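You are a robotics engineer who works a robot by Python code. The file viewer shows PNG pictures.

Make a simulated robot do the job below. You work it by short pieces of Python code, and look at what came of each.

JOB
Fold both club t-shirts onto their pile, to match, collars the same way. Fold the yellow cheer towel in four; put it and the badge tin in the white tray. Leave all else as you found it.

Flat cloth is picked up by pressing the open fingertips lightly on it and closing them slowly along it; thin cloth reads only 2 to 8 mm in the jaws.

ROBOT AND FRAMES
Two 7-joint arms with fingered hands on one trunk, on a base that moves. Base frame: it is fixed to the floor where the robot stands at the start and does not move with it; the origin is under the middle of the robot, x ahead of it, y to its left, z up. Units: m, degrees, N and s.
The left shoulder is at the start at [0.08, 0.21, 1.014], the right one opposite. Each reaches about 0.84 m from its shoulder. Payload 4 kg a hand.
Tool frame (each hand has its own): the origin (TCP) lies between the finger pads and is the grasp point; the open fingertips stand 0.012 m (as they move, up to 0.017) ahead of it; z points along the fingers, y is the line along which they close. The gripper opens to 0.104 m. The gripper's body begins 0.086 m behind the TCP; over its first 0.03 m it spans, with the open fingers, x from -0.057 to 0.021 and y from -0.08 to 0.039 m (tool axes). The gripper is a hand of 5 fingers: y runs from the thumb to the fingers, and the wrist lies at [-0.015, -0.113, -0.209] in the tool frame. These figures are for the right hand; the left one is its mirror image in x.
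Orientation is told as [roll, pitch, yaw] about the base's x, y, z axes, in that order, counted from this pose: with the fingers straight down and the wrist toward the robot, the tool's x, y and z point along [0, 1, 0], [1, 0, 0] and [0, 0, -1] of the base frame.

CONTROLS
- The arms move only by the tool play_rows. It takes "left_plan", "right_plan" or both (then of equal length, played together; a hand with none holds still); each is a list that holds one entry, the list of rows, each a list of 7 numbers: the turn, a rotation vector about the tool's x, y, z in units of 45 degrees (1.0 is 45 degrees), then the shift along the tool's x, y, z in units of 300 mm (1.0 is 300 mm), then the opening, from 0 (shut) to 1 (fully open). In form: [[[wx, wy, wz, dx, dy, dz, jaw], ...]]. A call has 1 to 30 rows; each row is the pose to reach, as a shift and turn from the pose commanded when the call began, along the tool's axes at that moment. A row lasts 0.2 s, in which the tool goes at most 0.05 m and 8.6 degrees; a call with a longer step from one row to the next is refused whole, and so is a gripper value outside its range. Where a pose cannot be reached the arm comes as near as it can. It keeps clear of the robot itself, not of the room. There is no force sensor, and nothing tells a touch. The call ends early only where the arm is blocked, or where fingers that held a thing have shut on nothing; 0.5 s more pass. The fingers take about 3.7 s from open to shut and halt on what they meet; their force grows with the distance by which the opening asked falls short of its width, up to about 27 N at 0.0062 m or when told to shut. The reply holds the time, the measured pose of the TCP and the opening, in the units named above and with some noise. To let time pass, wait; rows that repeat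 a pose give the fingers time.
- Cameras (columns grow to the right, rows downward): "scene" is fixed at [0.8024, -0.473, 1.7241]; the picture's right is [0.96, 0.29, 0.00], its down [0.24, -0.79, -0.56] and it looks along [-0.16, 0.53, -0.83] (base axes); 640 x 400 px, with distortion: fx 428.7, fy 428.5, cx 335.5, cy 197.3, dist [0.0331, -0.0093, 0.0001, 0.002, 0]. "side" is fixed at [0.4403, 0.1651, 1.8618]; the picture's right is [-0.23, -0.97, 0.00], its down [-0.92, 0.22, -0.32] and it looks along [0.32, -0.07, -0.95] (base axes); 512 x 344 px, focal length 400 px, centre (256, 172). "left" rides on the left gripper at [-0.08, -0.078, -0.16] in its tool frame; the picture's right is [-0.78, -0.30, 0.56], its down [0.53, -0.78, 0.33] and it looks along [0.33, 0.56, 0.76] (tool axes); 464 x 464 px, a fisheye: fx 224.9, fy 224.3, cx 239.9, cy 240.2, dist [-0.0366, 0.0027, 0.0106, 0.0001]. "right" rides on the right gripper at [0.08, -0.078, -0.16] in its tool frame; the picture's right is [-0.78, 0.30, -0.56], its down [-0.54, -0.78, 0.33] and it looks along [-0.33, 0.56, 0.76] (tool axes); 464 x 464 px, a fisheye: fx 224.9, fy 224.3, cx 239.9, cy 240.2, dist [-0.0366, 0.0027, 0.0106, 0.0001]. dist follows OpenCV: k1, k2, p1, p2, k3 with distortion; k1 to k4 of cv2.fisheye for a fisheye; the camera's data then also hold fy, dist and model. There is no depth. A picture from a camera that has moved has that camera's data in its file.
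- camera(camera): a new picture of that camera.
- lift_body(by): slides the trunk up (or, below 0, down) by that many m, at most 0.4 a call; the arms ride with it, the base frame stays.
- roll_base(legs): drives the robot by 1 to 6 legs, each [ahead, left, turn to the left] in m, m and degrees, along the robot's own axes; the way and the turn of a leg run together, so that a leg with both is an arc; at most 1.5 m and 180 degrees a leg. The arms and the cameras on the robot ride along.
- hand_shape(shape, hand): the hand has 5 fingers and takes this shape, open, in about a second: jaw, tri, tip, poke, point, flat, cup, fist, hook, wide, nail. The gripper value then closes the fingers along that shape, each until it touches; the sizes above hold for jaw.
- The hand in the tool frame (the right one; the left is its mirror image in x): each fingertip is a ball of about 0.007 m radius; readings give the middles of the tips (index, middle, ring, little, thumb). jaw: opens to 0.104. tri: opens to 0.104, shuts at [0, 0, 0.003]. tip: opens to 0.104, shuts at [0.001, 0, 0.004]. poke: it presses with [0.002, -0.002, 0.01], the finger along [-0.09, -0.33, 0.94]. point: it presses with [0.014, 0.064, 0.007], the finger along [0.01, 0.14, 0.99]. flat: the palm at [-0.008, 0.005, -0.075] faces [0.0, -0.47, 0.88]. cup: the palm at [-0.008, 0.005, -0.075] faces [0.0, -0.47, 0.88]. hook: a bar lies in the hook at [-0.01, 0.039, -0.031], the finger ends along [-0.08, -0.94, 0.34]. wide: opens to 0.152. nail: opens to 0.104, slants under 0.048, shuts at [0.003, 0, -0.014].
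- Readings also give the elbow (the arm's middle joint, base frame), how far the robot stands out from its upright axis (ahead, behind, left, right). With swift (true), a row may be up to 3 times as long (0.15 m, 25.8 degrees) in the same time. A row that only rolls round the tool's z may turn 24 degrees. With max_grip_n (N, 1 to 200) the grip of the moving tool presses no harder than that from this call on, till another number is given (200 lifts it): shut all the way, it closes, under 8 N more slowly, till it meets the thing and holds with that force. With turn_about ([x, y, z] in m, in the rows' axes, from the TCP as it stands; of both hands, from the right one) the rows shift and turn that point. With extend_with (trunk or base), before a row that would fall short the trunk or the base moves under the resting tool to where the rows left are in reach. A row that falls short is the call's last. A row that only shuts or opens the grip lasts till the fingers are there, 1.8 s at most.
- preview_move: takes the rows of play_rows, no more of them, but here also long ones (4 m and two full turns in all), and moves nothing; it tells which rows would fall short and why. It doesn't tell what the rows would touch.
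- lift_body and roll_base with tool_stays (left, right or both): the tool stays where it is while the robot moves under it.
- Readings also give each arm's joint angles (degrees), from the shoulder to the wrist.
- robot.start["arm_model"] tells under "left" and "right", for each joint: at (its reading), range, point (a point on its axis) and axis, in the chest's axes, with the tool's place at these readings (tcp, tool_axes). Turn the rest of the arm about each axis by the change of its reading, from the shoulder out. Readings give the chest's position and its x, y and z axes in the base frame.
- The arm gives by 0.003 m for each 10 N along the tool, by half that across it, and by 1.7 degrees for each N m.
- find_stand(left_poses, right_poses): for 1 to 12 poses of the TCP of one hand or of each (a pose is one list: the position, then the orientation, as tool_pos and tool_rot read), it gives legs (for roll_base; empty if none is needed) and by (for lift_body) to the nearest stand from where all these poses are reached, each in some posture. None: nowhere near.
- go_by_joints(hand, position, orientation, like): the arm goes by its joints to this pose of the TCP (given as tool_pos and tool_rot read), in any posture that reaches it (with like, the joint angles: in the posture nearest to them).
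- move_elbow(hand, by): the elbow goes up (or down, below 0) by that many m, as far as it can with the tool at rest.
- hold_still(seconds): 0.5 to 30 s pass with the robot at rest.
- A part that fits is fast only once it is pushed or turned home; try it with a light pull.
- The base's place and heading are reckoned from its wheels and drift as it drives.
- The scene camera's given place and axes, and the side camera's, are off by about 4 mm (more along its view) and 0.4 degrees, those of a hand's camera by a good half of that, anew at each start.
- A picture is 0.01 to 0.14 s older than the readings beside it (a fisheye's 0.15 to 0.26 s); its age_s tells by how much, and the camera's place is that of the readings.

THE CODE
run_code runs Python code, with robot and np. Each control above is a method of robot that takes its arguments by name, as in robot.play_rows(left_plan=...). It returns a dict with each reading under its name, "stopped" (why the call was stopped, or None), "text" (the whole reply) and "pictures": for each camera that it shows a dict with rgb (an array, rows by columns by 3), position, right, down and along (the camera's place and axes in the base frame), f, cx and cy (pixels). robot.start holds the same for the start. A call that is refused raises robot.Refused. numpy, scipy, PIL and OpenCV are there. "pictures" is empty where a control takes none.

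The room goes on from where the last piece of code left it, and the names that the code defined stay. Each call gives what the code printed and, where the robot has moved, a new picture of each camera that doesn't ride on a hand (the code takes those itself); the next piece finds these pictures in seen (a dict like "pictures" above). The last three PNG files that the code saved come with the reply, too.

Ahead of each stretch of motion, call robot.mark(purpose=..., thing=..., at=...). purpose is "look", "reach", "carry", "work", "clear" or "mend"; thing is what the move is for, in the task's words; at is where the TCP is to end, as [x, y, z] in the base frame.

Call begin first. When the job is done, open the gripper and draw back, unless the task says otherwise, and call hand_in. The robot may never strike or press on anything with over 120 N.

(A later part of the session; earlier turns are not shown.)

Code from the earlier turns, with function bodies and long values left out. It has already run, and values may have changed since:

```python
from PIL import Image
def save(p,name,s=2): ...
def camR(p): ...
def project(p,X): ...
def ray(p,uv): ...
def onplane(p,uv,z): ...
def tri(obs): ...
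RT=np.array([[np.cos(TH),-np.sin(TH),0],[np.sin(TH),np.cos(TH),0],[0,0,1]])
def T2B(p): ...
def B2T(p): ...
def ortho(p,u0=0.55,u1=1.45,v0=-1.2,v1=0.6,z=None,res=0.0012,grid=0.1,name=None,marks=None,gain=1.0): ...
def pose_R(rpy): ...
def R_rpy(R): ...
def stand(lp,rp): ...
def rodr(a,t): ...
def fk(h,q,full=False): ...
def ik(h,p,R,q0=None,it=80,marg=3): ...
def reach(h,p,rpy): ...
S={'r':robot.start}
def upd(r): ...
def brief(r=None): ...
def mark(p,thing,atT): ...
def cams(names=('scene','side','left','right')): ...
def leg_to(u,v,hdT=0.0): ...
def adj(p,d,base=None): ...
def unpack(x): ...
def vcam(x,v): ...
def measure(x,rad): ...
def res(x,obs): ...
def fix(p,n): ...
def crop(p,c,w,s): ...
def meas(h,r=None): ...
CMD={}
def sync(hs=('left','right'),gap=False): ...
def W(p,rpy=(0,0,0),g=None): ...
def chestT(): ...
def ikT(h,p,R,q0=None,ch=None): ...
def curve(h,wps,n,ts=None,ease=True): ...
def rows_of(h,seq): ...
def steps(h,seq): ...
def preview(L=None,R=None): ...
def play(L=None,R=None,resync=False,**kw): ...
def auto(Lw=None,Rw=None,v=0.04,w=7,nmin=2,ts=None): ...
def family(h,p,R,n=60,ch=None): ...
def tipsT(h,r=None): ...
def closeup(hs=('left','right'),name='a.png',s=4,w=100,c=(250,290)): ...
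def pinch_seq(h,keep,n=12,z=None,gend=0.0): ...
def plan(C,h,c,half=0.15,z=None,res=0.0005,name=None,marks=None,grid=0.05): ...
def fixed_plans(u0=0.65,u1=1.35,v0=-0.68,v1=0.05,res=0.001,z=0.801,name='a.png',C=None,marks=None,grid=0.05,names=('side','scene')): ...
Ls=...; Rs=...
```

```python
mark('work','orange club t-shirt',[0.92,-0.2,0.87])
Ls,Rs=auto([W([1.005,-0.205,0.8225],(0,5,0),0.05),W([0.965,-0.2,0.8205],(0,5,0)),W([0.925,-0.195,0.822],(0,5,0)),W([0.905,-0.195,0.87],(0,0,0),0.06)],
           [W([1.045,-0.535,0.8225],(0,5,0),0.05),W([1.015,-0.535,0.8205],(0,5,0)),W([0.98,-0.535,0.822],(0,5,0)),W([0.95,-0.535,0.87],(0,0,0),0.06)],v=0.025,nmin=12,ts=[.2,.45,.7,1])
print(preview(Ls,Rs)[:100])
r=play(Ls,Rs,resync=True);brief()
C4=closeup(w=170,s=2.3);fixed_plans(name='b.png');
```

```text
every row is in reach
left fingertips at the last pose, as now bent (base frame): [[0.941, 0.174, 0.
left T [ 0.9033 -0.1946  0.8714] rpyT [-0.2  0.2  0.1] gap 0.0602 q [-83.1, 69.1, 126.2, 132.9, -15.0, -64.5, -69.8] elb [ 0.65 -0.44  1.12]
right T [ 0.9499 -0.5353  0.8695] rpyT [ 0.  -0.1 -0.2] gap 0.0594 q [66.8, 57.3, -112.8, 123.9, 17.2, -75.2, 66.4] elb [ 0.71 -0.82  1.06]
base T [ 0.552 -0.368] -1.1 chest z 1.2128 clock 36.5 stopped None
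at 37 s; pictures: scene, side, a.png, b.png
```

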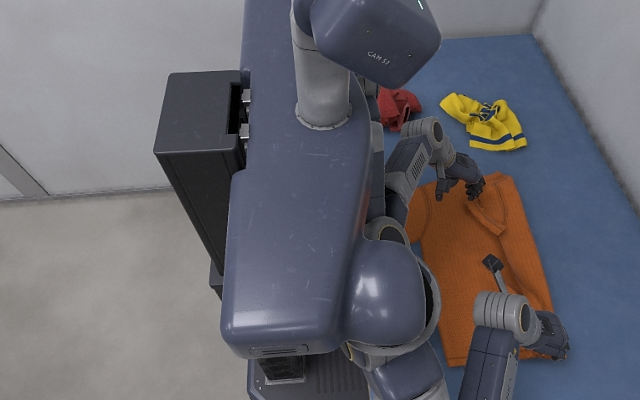

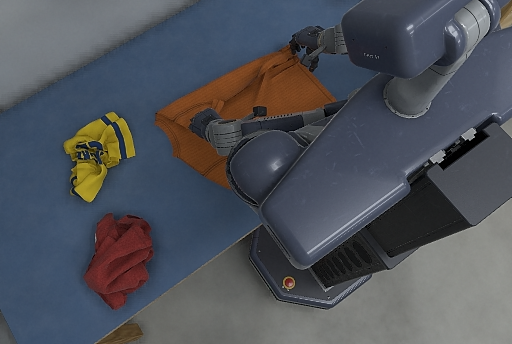

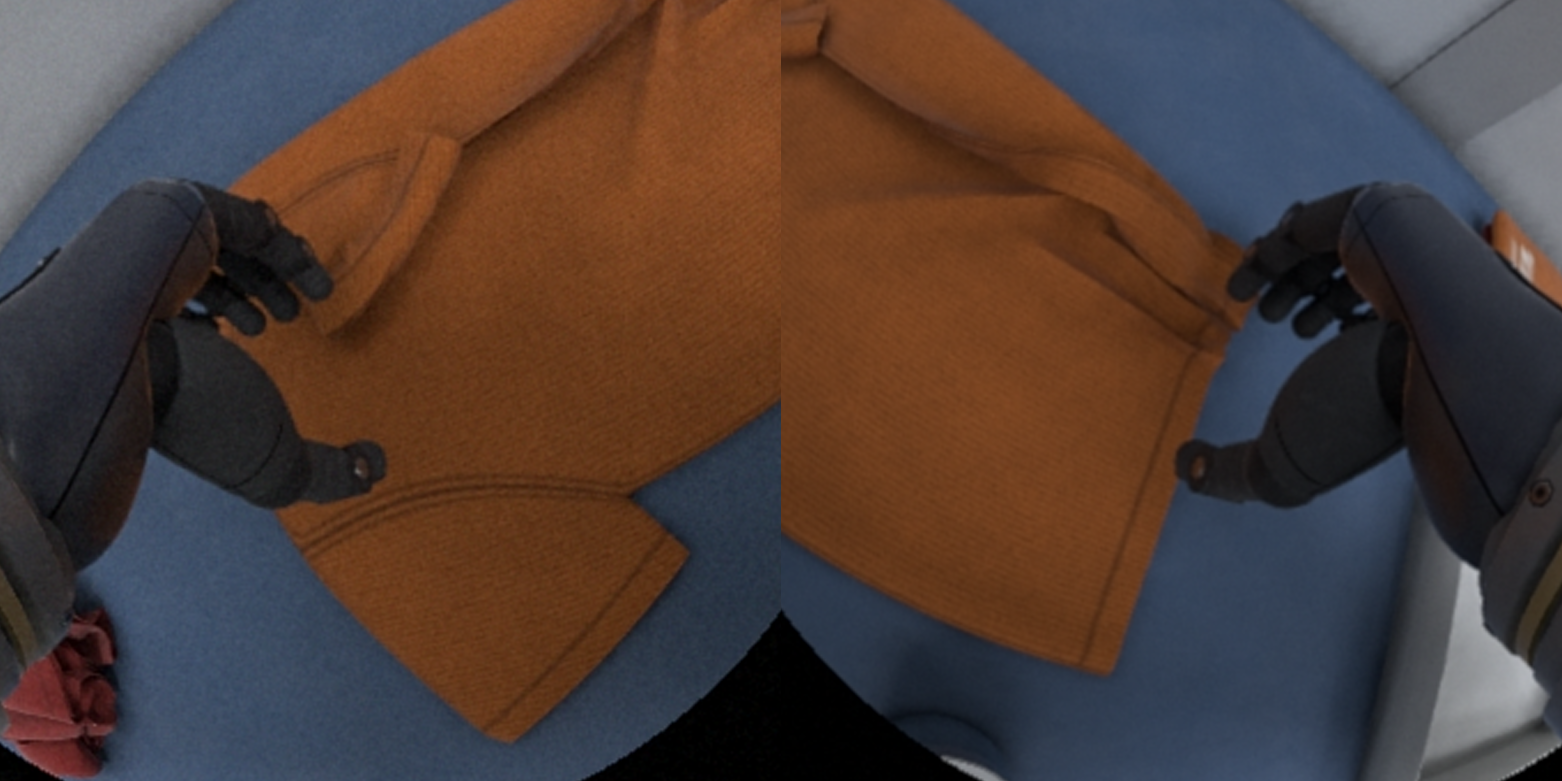

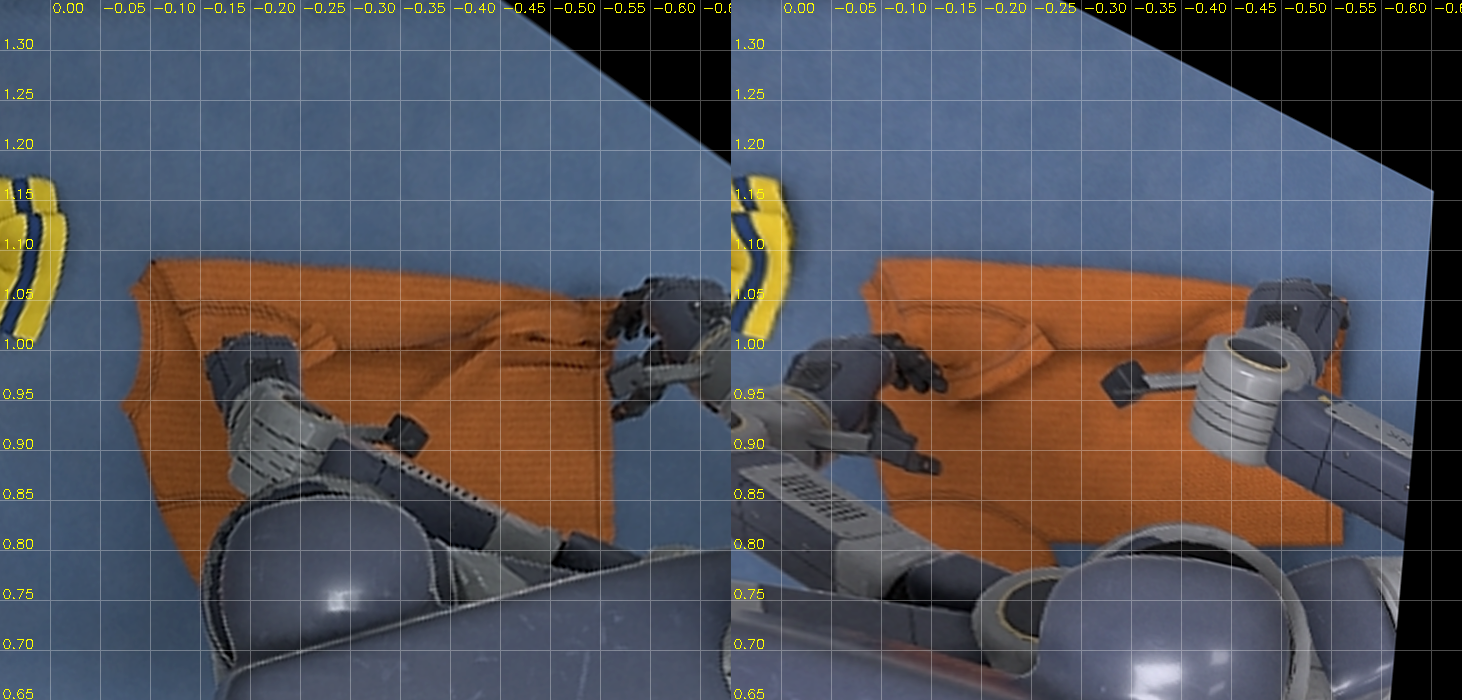

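```python
mark('reach','orange club t-shirt',[0.905,-0.195,0.87])
lg=leg_to(0.38,-0.36);print(lg)
r=upd(robot.roll_base(legs=[lg],tool_stays='both'));brief();sync()
C=cams();fixed_plans(name='b.png',C=C)
Image.fromarray(np.hstack([plan(C,'left',(0.98,-0.26),half=0.17),plan(C,'right',(0.96,-0.46),half=0.17)])).save('a.png')
Image.fromarray(np.hstack([crop(C['right'],(215,230),75,6),crop(C['side'],(285,70),45,10)])).save('c.png')
```

```text
[-0.1717804203132952, 0.006546230192398688, 1.0499999999999983]
left T [ 0.8941 -0.1915  0.871 ] rpyT [-0.1  0.2  0.5] gap 0.0602 q [-58.5, 73.5, 104.7, 100.2, -39.3, -55.8, -58.2] elb [ 0.59 -0.4   1.13]
right T [ 0.9431 -0.5315  0.8688] rpyT [0.1 0.  0.3] gap 0.0594 q [45.7, 64.4, -92.6, 89.7, 35.5, -62.6, 53.1] elb [ 0.63 -0.77  1.08]
base T [ 0.37  -0.356] 0.2 chest z 1.2125 clock 40.8 stopped None
at 41 s; pictures: scene, side, b.png, a.png, c.png
```

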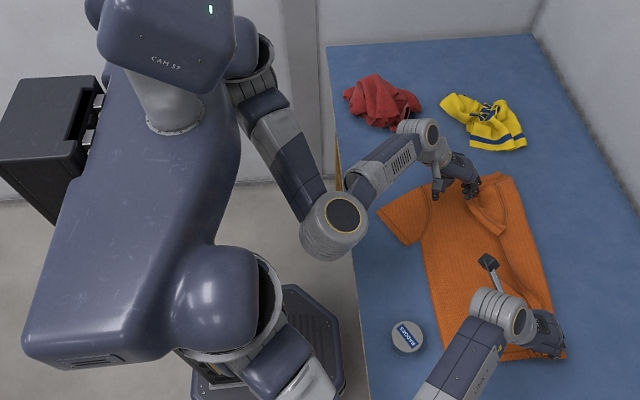

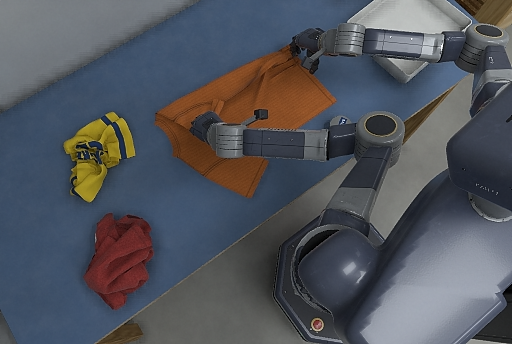

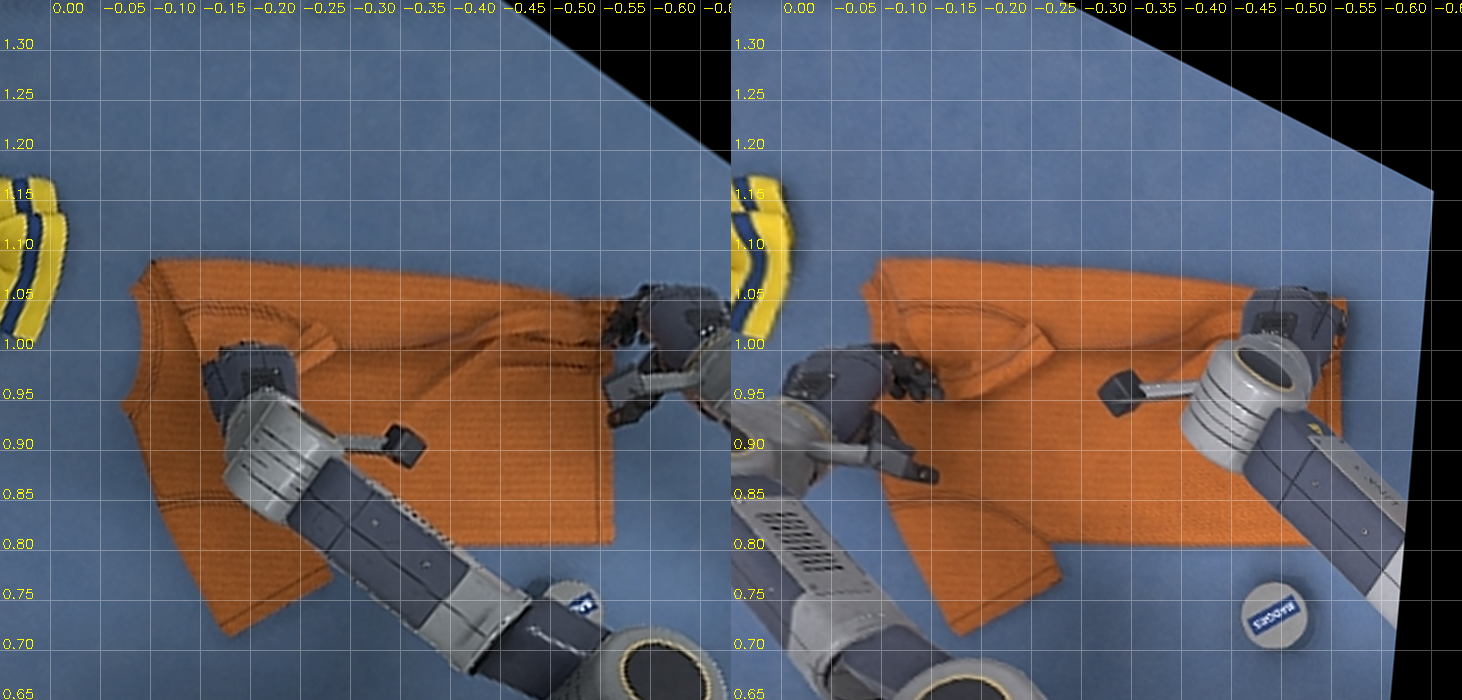

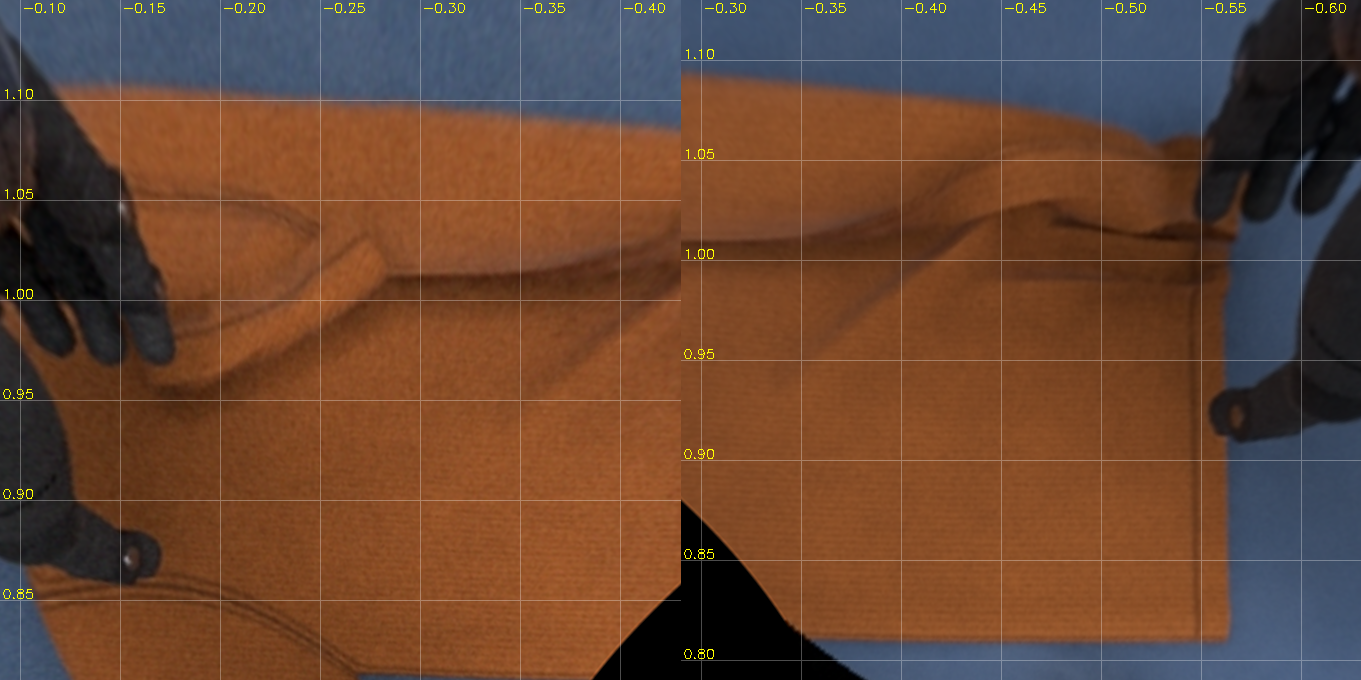

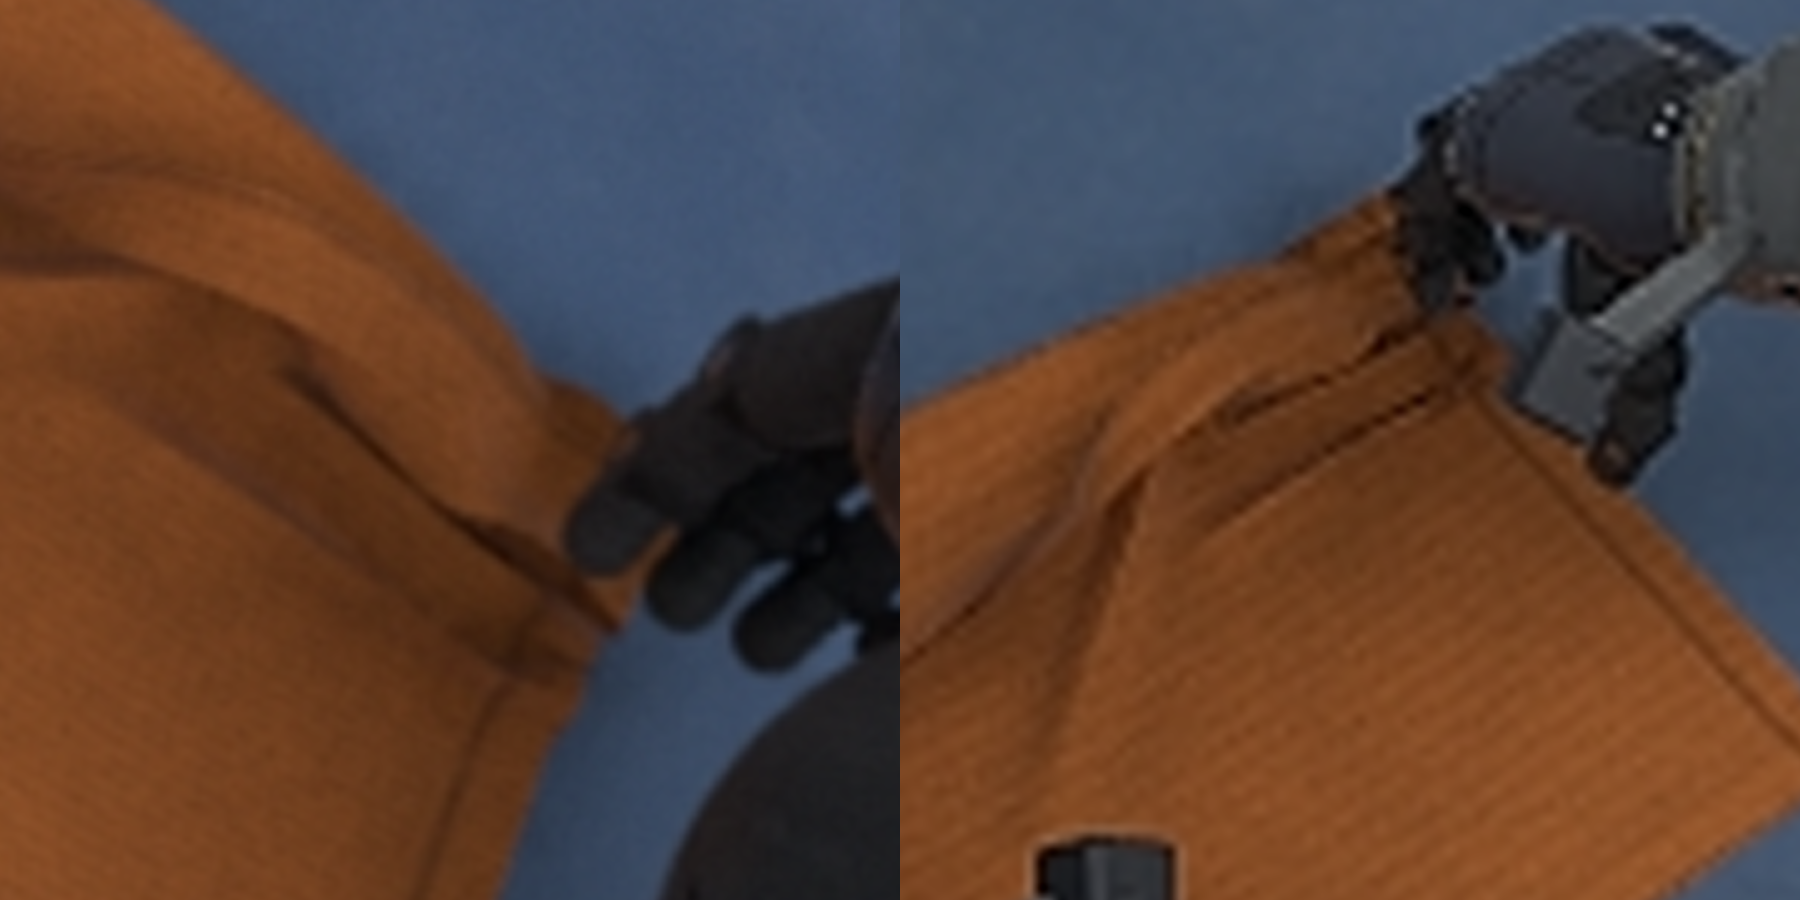

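```python
q0=np.array(S['r']['left_joint angles']);c,Rc=chestT()
tgt=np.array([0.745,-0.185,0.885])
for guess in ([40,30,-50,120,20,-80,40],[60,50,-100,120,20,-70,60],[20,20,-20,120,10,-90,20]):
    q,e,pts=ikT('left',tgt,pose_R([0,0,0]),np.array(guess,float));print(q.round(0),e,pts[3].round(2))
    for t in np.linspace(0,1,7):
        p,R,pts,_=fk('left',q0+(q-q0)*t,True);print('   ',(Rc@p+c).round(3),(Rc@pts[3]+c).round(2),R_rpy(Rc@R).round(0))
```

```text
[ 62. -19. -60. 130. -11. -83. -11.] 0.00011438439346616324 [ 0.39 -0.23  0.93]
    [ 0.893 -0.191  0.872] [ 0.59 -0.4   1.13] [-0.  0.  0.]
    [0.917 0.015 0.987] [ 0.64 -0.32  1.05] [ 16. -15.  14.]
    [0.89  0.104 1.07 ] [ 0.63 -0.22  0.98] [ 32. -24.  15.]
    [0.863 0.109 1.067] [ 0.57 -0.15  0.94] [ 42. -22.   9.]
    [0.828 0.062 0.987] [ 0.49 -0.13  0.91] [ 40. -12.   5.]
    [ 0.778 -0.039  0.9  ] [ 0.42 -0.16  0.91] [24. -3.  2.]
    [ 0.745 -0.185  0.885] [ 0.39 -0.23  0.93] [0. 0. 0.]
[  74.   52. -114.  130.   15.  -80.   60.] 6.611356012921077e-06 [0.5  0.09 1.04]
    [ 0.893 -0.191  0.872] [ 0.59 -0.4   1.13] [-0.  0.  0.]
    [ 0.977 -0.017  1.121] [ 0.67 -0.33  1.1 ] [ -5. -33.  26.]
    [0.946 0.016 1.338] [ 0.71 -0.22  1.08] [-12. -60.  37.]
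    [ 0.926 -0.074  1.408] [ 0.71 -0.11  1.06] [ 11. -74.   7.]
    [ 0.94  -0.165  1.298] [ 0.66 -0.01  1.05] [ 29. -60. -20.]
    [ 0.901 -0.186  1.08 ] [0.59 0.06 1.04] [ 15. -34. -13.]
    [ 0.745 -0.185  0.885] [0.5  0.09 1.04] [ 0.  0. -0.]
[ 21.  -9. -27. 130.  -6. -85.   2.] 0.00019272922671759575 [ 0.39 -0.16  0.92]
    [ 0.893 -0.191  0.872] [ 0.59 -0.4   1.13] [-0.  0.  0.]
    [ 0.921 -0.04   0.961] [ 0.62 -0.34  1.06] [ 10. -13.  13.]
    [0.915 0.029 1.035] [ 0.62 -0.27  1.  ] [ 18. -23.  16.]
    [0.901 0.03  1.055] [ 0.59 -0.2   0.95] [ 24. -26.  11.]
    [ 0.876 -0.011  1.015] [ 0.53 -0.16  0.92] [ 24. -22.   6.]
    [ 0.824 -0.083  0.941] [ 0.46 -0.14  0.91] [ 16. -12.   2.]
    [ 0.745 -0.185  0.885] [ 0.39 -0.16  0.92] [ 0.  0. -0.]
at 41 s; pictures: none, as the robot has not moved
```

```python
best=None
for j3 in (-30,-45,-60,-75):
    q,e,pts=ikT('left',tgt,pose_R([0,0,0]),np.array([-j3*0.7,-j3*0.3,j3,130,15,-85,-j3*.5]));print(q.round(0),pts[3].round(2))
    if best is None or abs(pts[3][1]+0.03)<best[0]: best=(abs(pts[3][1]+0.03),q)
def gbj(h,p,rpy,like):
    r=upd(robot.go_by_joints(hand=h,position=[float(v) for v in T2B(p)],orientation=[float(v) for v in R_rpy(RT@pose_R(rpy))],like=[float(v) for v in like]));sync([h]);return r
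mark('reach','orange club t-shirt',tgt)
r=gbj('left',tgt,(0,0,0),best[1]);brief()
mark('mend','orange club t-shirt',[1.025,-0.535,0.821])
_,Rs=auto(None,[W([0.988,-0.535,0.845],(0,8,0)),W([0.994,-0.535,0.8212],(0,8,0)),W([1.008,-0.535,0.8208],(0,8,0)),W([1.027,-0.535,0.8212],(0,8,0)),W([1.024,-0.535,0.85],(0,6,0)),W([0.93,-0.54,0.885],(0,0,30),0.04)],v=0.035,nmin=16,ts=[.2,.35,.48,.62,.75,1])
r=play(None,Rs,resync=True);brief()
C=cams();fixed_plans(name='b.png',C=C)
Image.fromarray(np.hstack([plan(C,'left',(0.8,-0.22),half=0.17,marks=tipsT('left')),plan(C,'right',(0.96,-0.46),half=0.17)])).save('a.png')
```

```text
[ 25.  -9. -30. 130.  -7. -85.   1.] [ 0.39 -0.17  0.92]
[ 42. -12. -45. 130.  -8. -84.  -3.] [ 0.39 -0.19  0.92]
[ 59. -17. -58. 130. -10. -83.  -9.] [ 0.39 -0.22  0.93]
[  97.   22. -117.  130.    4.  -86.   28.] [ 0.42 -0.03  0.94]
left T [ 0.7453 -0.1841  0.885 ] rpyT [-0.1 -0.1 -0.1] gap 0.0602 q [95.2, 24.5, -115.5, 130.4, 5.3, -85.0, 29.9] elb [ 0.42 -0.02  0.94]
right T [ 0.9424 -0.531   0.869 ] rpyT [ 0.1 -0.1  0.2] gap 0.0594 q [45.7, 64.5, -92.6, 89.7, 35.6, -62.7, 53.0] elb [ 0.63 -0.77  1.08]
base T [ 0.371 -0.356] 0.2 chest z 1.2116 clock 48.6 stopped None
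left T [ 0.7452 -0.1844  0.885 ] rpyT [-0.2 -0.1 -0.1] gap 0.0602 q [95.3, 24.7, -115.7, 130.3, 5.3, -84.8, 30.0] elb [ 0.42 -0.02  0.94]
right T [ 0.9293 -0.5391  0.8853] rpyT [-0.3 -0.2 29.7] gap 0.0386 q [53.4, 66.6, -90.6, 88.5, 61.6, -51.9, 7.8] elb [ 0.6  -0.8   1.09]
base T [ 0.371 -0.356] 0.2 chest z 1.2123 clock 52.9 stopped None
Traceback (most recent call last):
  File "code24", line 14, in <module>
    Image.fromarray(np.hstack([plan(C,'left',(0.8,-0.22),half=0.17,marks=tipsT('left')),plan(C,'right',(0.96,-0.46),half=0.17)])).save('a.png')
                    ~~~~~~~~~^^^^^^^^^^^^^^^^^^^^^^^^^^^^^^^^^^^^^^^^^^^^^^^^^^^^^^^^^^^^^^^^^^^^^^^^^^^^^^^^^^^^^^^^^^^^^^^^^^^
ValueError: all the input array dimensions except for the concatenation axis must match exactly, but along dimension 0, the array at index 0 has size 681 and the array at index 1 has size 680
at 53 s; pictures: scene, side, b.png
```

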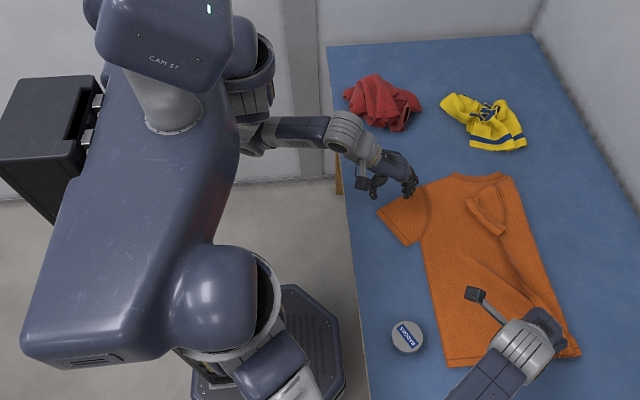

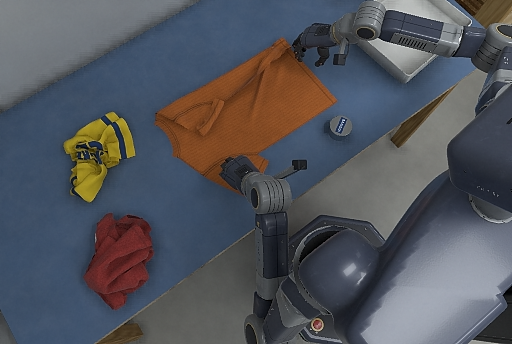

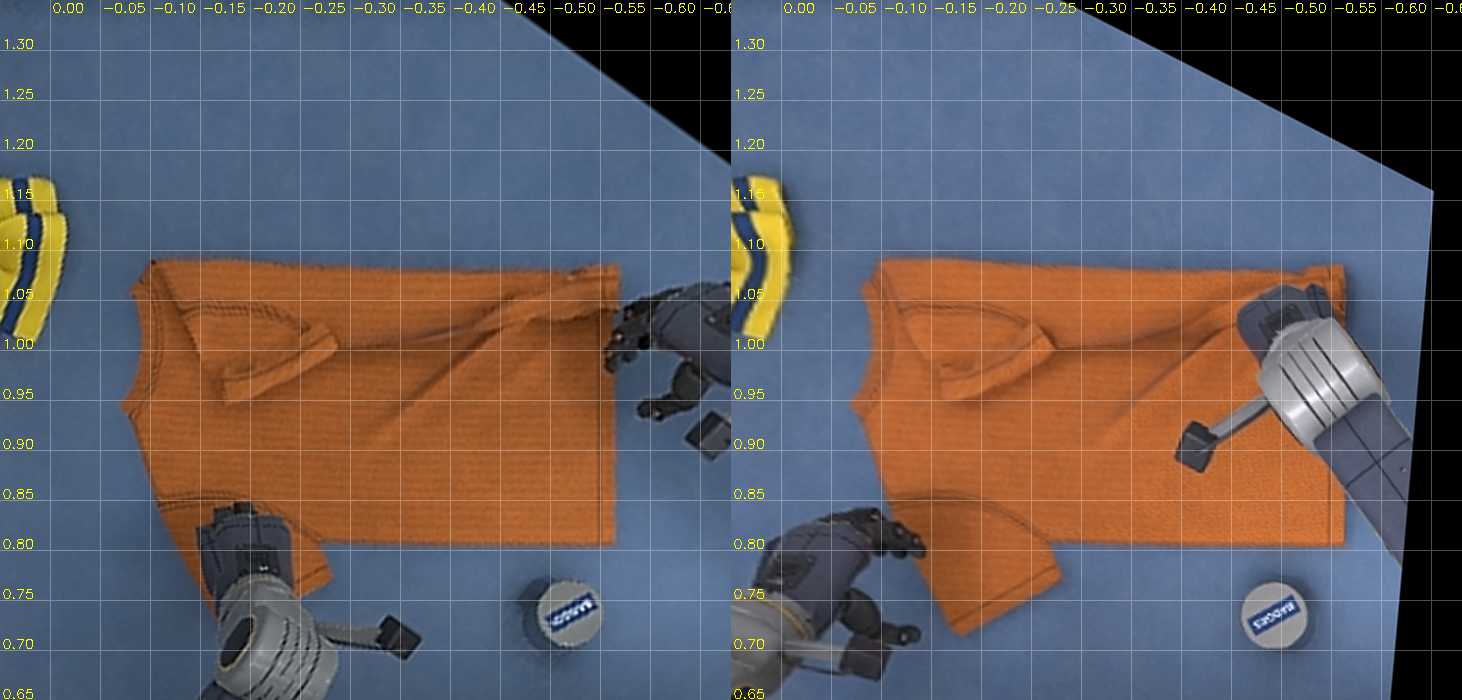

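```python
def hcat(ims,name):
    H=max(i.shape[0] for i in ims);Image.fromarray(np.hstack([np.pad(i,((0,H-i.shape[0]),(0,0),(0,0))) for i in ims])).save(name)
hcat([plan(C,'left',(0.8,-0.22),half=0.17,marks=tipsT('left')),plan(C,'right',(0.94,-0.46),half=0.17)],'a.png')
```

```text
at 53 s; pictures: a.png
```

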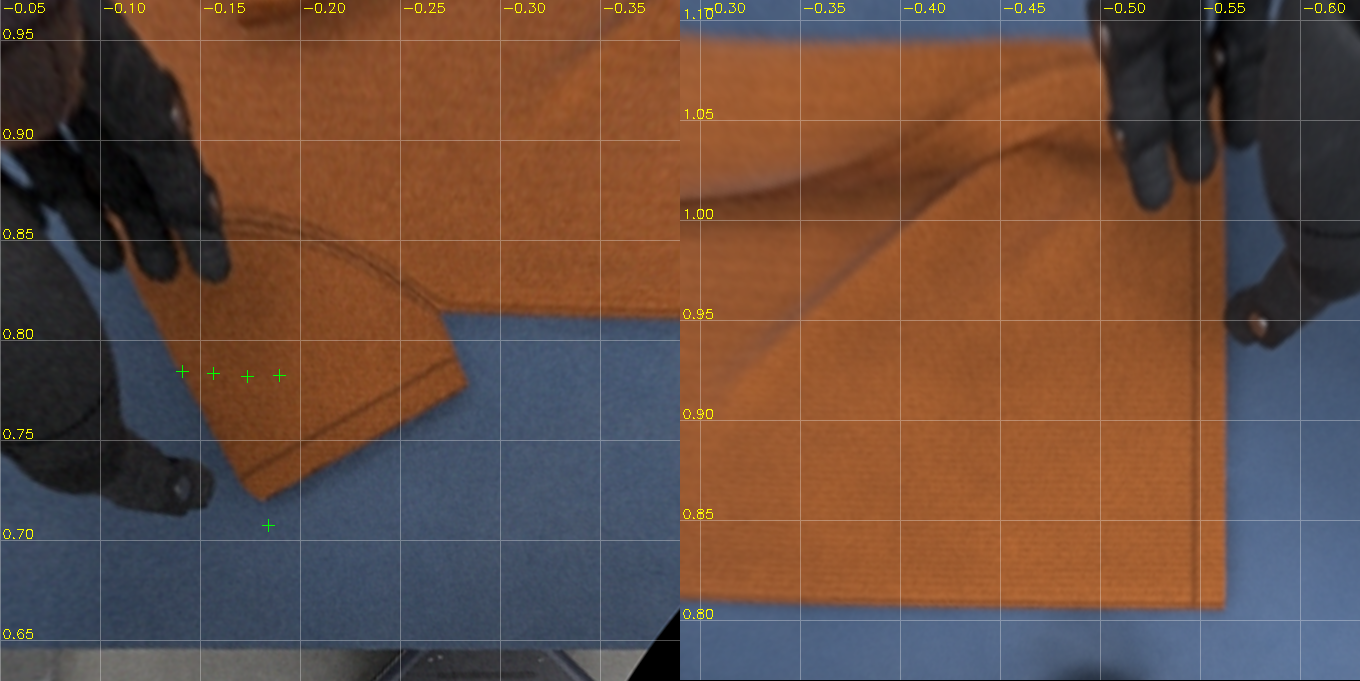

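```python
def then_pinch(h,seq,keep,n=12,gend=0.0):
    old=CMD[h];CMD[h]=seq[-1];s=pinch_seq(h,keep,n=n,gend=gend);CMD[h]=old;return s
mark('reach','orange club t-shirt',[0.754,-0.184,0.811])
Ls,Rs=auto([W([0.752,-0.184,0.85],(0,-0.9,0),0.038),W([0.754,-0.184,0.83],(0,-0.9,0),0.036)],[W([0.85,-0.535,0.865],(0,-0.3,70),0.036),W([0.819,-0.531,0.83],(0,-0.3,86),0.036)],v=0.035,nmin=10,ts=[.65,1])
print(preview(Ls,Rs)[:60])
r=play(Ls,Rs,resync=True);brief()
Ls,Rs=auto([W([0.754,-0.184,0.8108],(0,-0.9,0),0.036)],[W([0.819,-0.531,0.8098],(0,-0.5,86),0.036)],v=0.02,nmin=3)
r=play(Ls+then_pinch('left',Ls,0.7),Rs+then_pinch('right',Rs,0.7));brief();print(r['left_fingertips'],r['right_fingertips'])
C4=closeup()
```

```text
every row is in reach
left fingertips at the last pose, as n
left T [ 0.7532 -0.1846  0.8303] rpyT [-0.2 -0.5  0.2] gap 0.0354 q [89.8, 37.4, -123.7, 122.2, 3.8, -71.2, 47.5] elb [0.43 0.04 0.98]
right T [ 0.8187 -0.5315  0.8303] rpyT [ 0.4 -0.5 86.2] gap 0.0367 q [59.8, 61.2, -95.5, 84.2, 96.5, -65.1, -68.1] elb [ 0.57 -0.8   1.07]
base T [ 0.371 -0.356] 0.2 chest z 1.2124 clock 55.8 stopped None
left T [ 0.765  -0.1847  0.8129] rpyT [ 0.1 -1.1 -0.3] gap 0.0035 q [87.1, 38.2, -123.3, 117.8, 3.1, -67.2, 49.3] elb [0.44 0.05 0.98]
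right T [ 0.8199 -0.5197  0.8114] rpyT [-0.1 -0.6 86. ] gap 0.0051 q [58.2, 58.7, -96.2, 82.4, 94.4, -62.9, -68.6] elb [ 0.57 -0.79  1.06]
base T [ 0.371 -0.356] 0.2 chest z 1.2123 clock 59.7 stopped None
[[-0.0035, 0.0099, 0.0044], [0.0113, 0.0081, 0.0024], [0.0272, 0.0048, 0.0007], [0.0417, 0.0071, -0.012], [0.0, -0.0017, 0.0003]] [[0.0038, 0.0107, 0.0029], [-0.0122, 0.0093, 0.0033], [-0.0272, 0.0059, 0.0011], [-0.0433, 0.0079, -0.0124], [-0.0022, 0.001, -0.0013]]
at 60 s; pictures: scene, side, a.png
```

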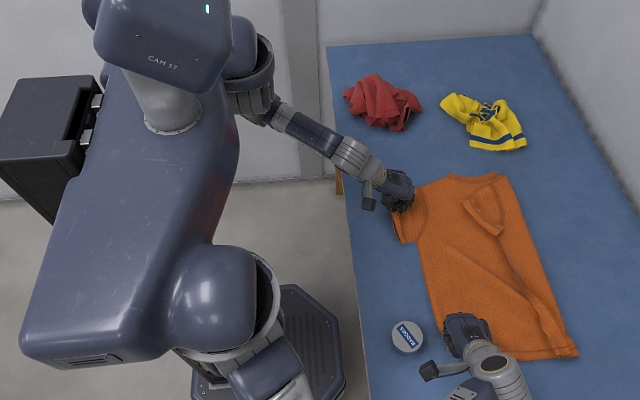

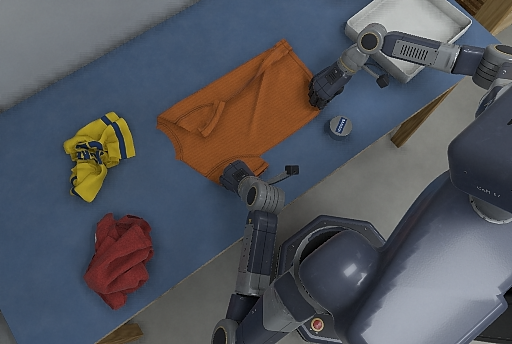

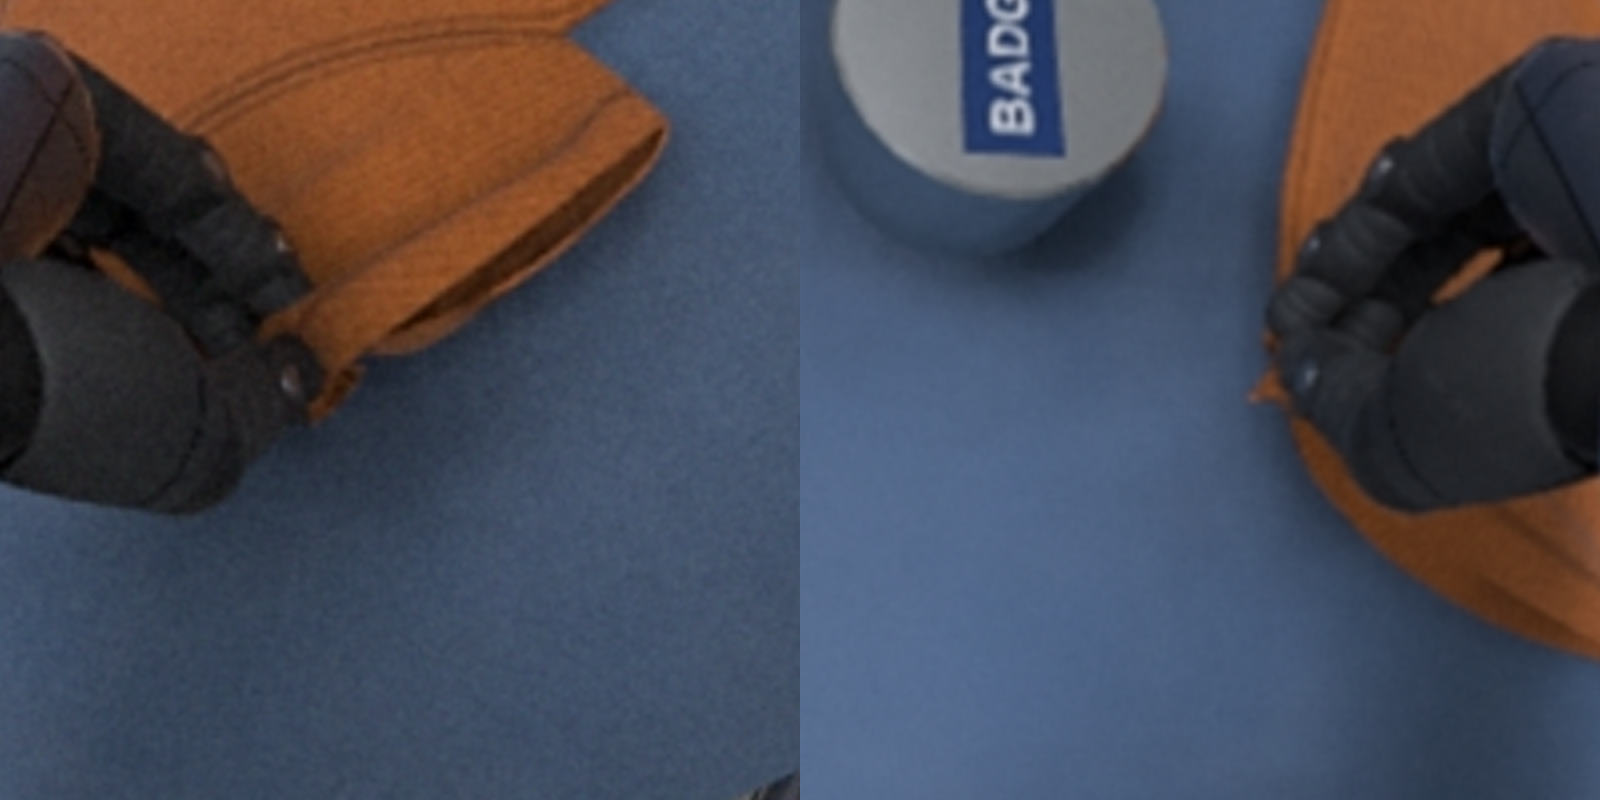

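```python
def RY(a,rpy): return rodr([0,1,0],np.radians(a))@pose_R(rpy)
def RX(a,rpy): return rodr([1,0,0],np.radians(a))@pose_R(rpy)
mark('work','orange club t-shirt',[1.005,-0.186,0.83])
Ls,Rs=auto([W([0.81,-0.186,0.875],(0,0,0)),W([0.888,-0.187,0.92],(0,8,0)),W([0.96,-0.188,0.885],(0,17,0)),W([1.008,-0.188,0.831],(0,22,0))],
           [W([0.842,-0.522,0.847],RY(0,(0,0,86))),W([0.882,-0.524,0.868],RY(4,(0,0,86))),W([0.92,-0.526,0.852],RY(9,(0,0,86))),W([0.945,-0.527,0.826],RY(12,(0,0,86)))],v=0.028,nmin=15,ts=[.26,.52,.78,1])
print(len(Ls),preview(Ls,Rs)[:200])
r=play(Ls,Rs);brief()
C4=closeup(w=130,s=3);fixed_plans(name='b.png');
```

```text
17 every row is in reach
left fingertips at the last pose, as now bent (base frame): [[1.012, 0.214, 0.825], [1.005, 0.225, 0.826], [0.997, 0.239, 0.829], [0.998, 0.255, 0.841], [1.001, 0.215, 0.833]]
ri
left T [ 1.0083 -0.1885  0.8323] rpyT [ 0.6 21.7  0.3] gap 0.003 q [15.4, 63.6, -61.0, 42.0, 45.5, -73.3, 21.1] elb [ 0.7  -0.06  1.07]
right T [ 0.9456 -0.5273  0.826 ] rpyT [11.7  0.8 86.5] gap 0.0051 q [22.5, 68.8, -80.5, 27.4, 109.7, -81.9, -84.4] elb [ 0.7  -0.69  1.1 ]
base T [ 0.371 -0.356] 0.2 chest z 1.2128 clock 64.4 stopped None
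at 65 s; pictures: scene, side, a.png, b.png
```

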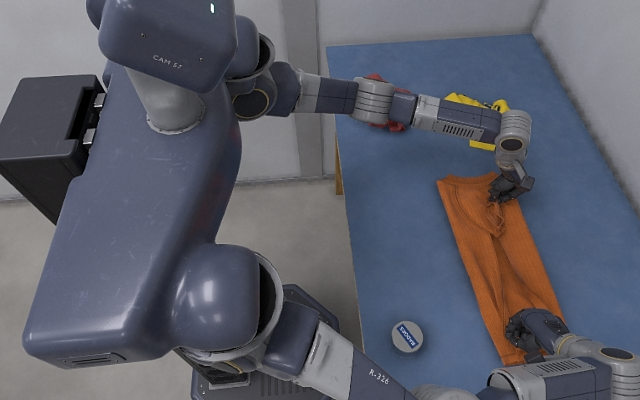

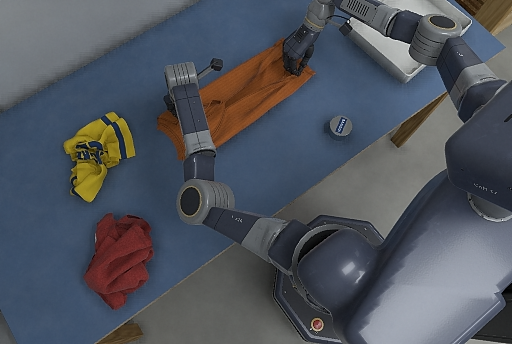

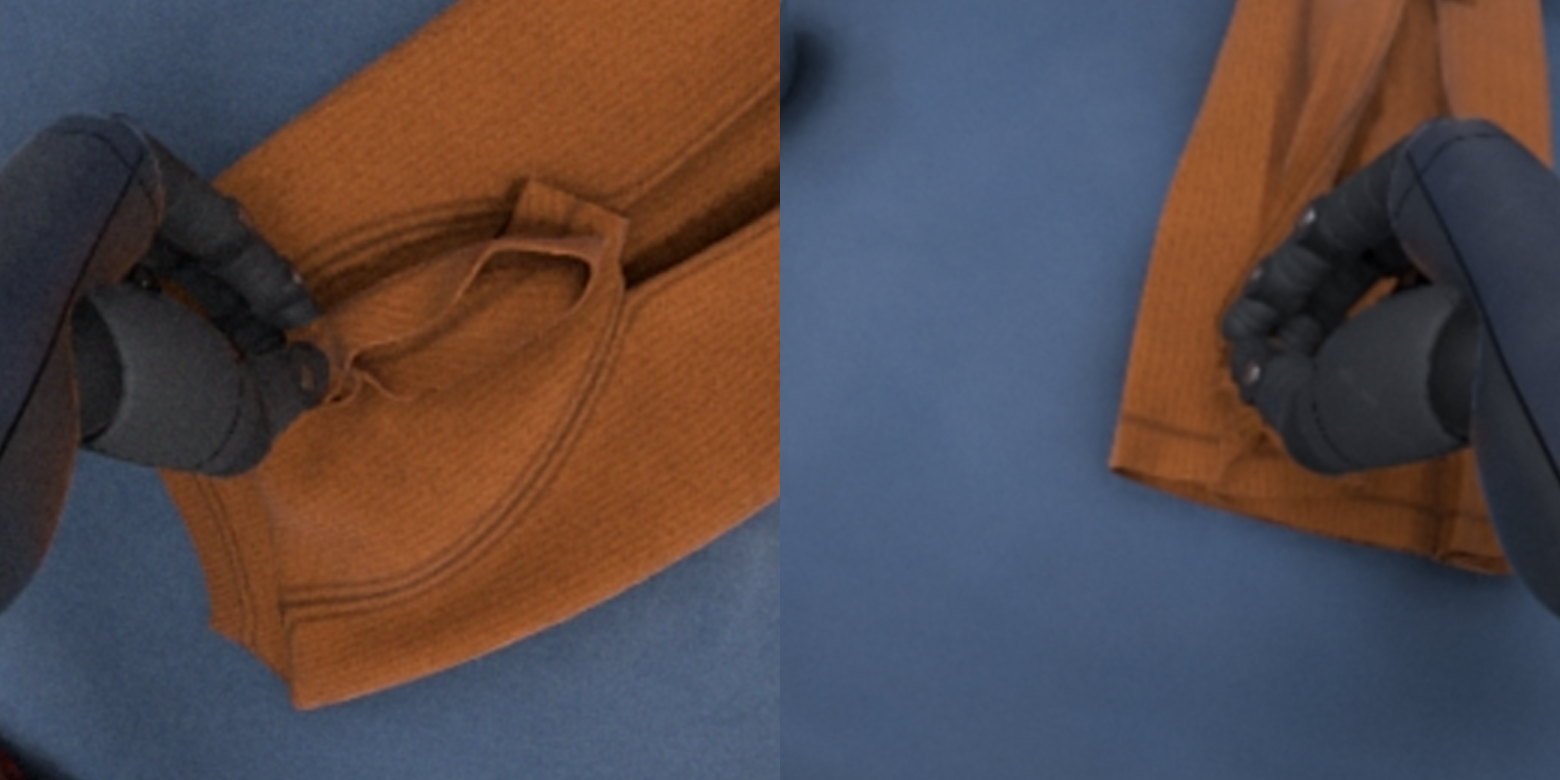

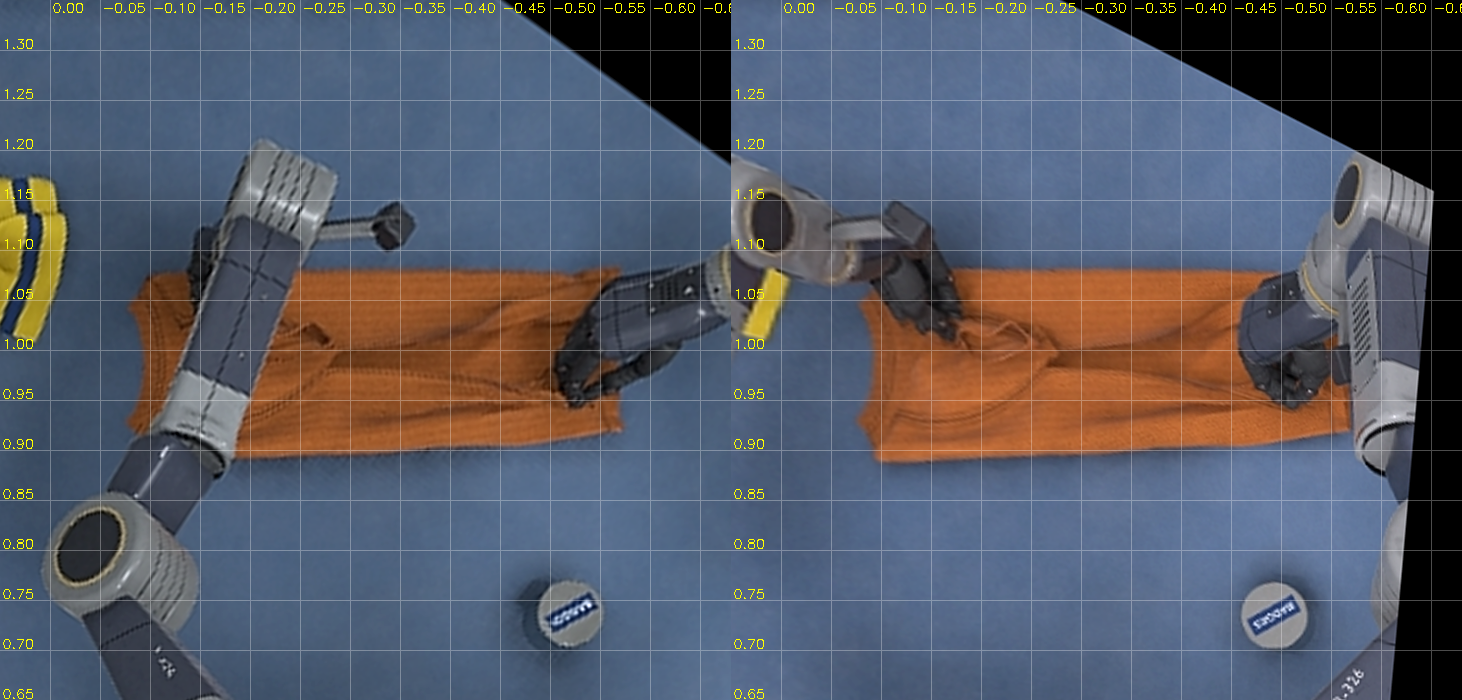

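```python
mark('clear','orange club t-shirt',[1.0,-0.17,0.93])
Ls,Rs=auto([W([1.02,-0.188,0.832],(0,19,0),0.02),W([1.04,-0.188,0.842],(0,10,0),0.036),W([1.05,-0.16,0.92],(0,0,0),0.05)],
           [W([0.949,-0.53,0.828],RY(10,(0,0,86)),0.02),W([0.958,-0.533,0.84],RY(4,(0,0,82)),0.036),W([0.91,-0.5,0.93],(0,0,35),0.05)],v=0.035,nmin=12,ts=[.25,.45,1])
print(len(Ls),preview(Ls,Rs)[:60])
r=play(Ls,Rs,resync=True);brief()
C=cams();fixed_plans(name='b.png',C=C)
hcat([plan(C,'left',(0.98,-0.22),half=0.17,z=0.806),plan(C,'right',(0.98,-0.46),half=0.17,z=0.806)],'a.png')
```

```text
16 every row is in reach
left fingertips at the last pose, as n
left T [ 1.0498 -0.1608  0.9213] rpyT [ 0.2 -0.4 -0.1] gap 0.0494 q [28.0, 63.2, -62.4, 63.8, 36.6, -66.1, 27.5] elb [ 0.67 -0.01  1.07]
right T [ 0.9096 -0.5004  0.9306] rpyT [-0.2 -0.3 35.1] gap 0.0491 q [50.7, 79.7, -95.5, 95.3, 70.1, -49.0, 14.4] elb [ 0.63 -0.81  1.16]
base T [ 0.371 -0.356] 0.2 chest z 1.212 clock 68.3 stopped None
at 68 s; pictures: scene, side, b.png, a.png
```

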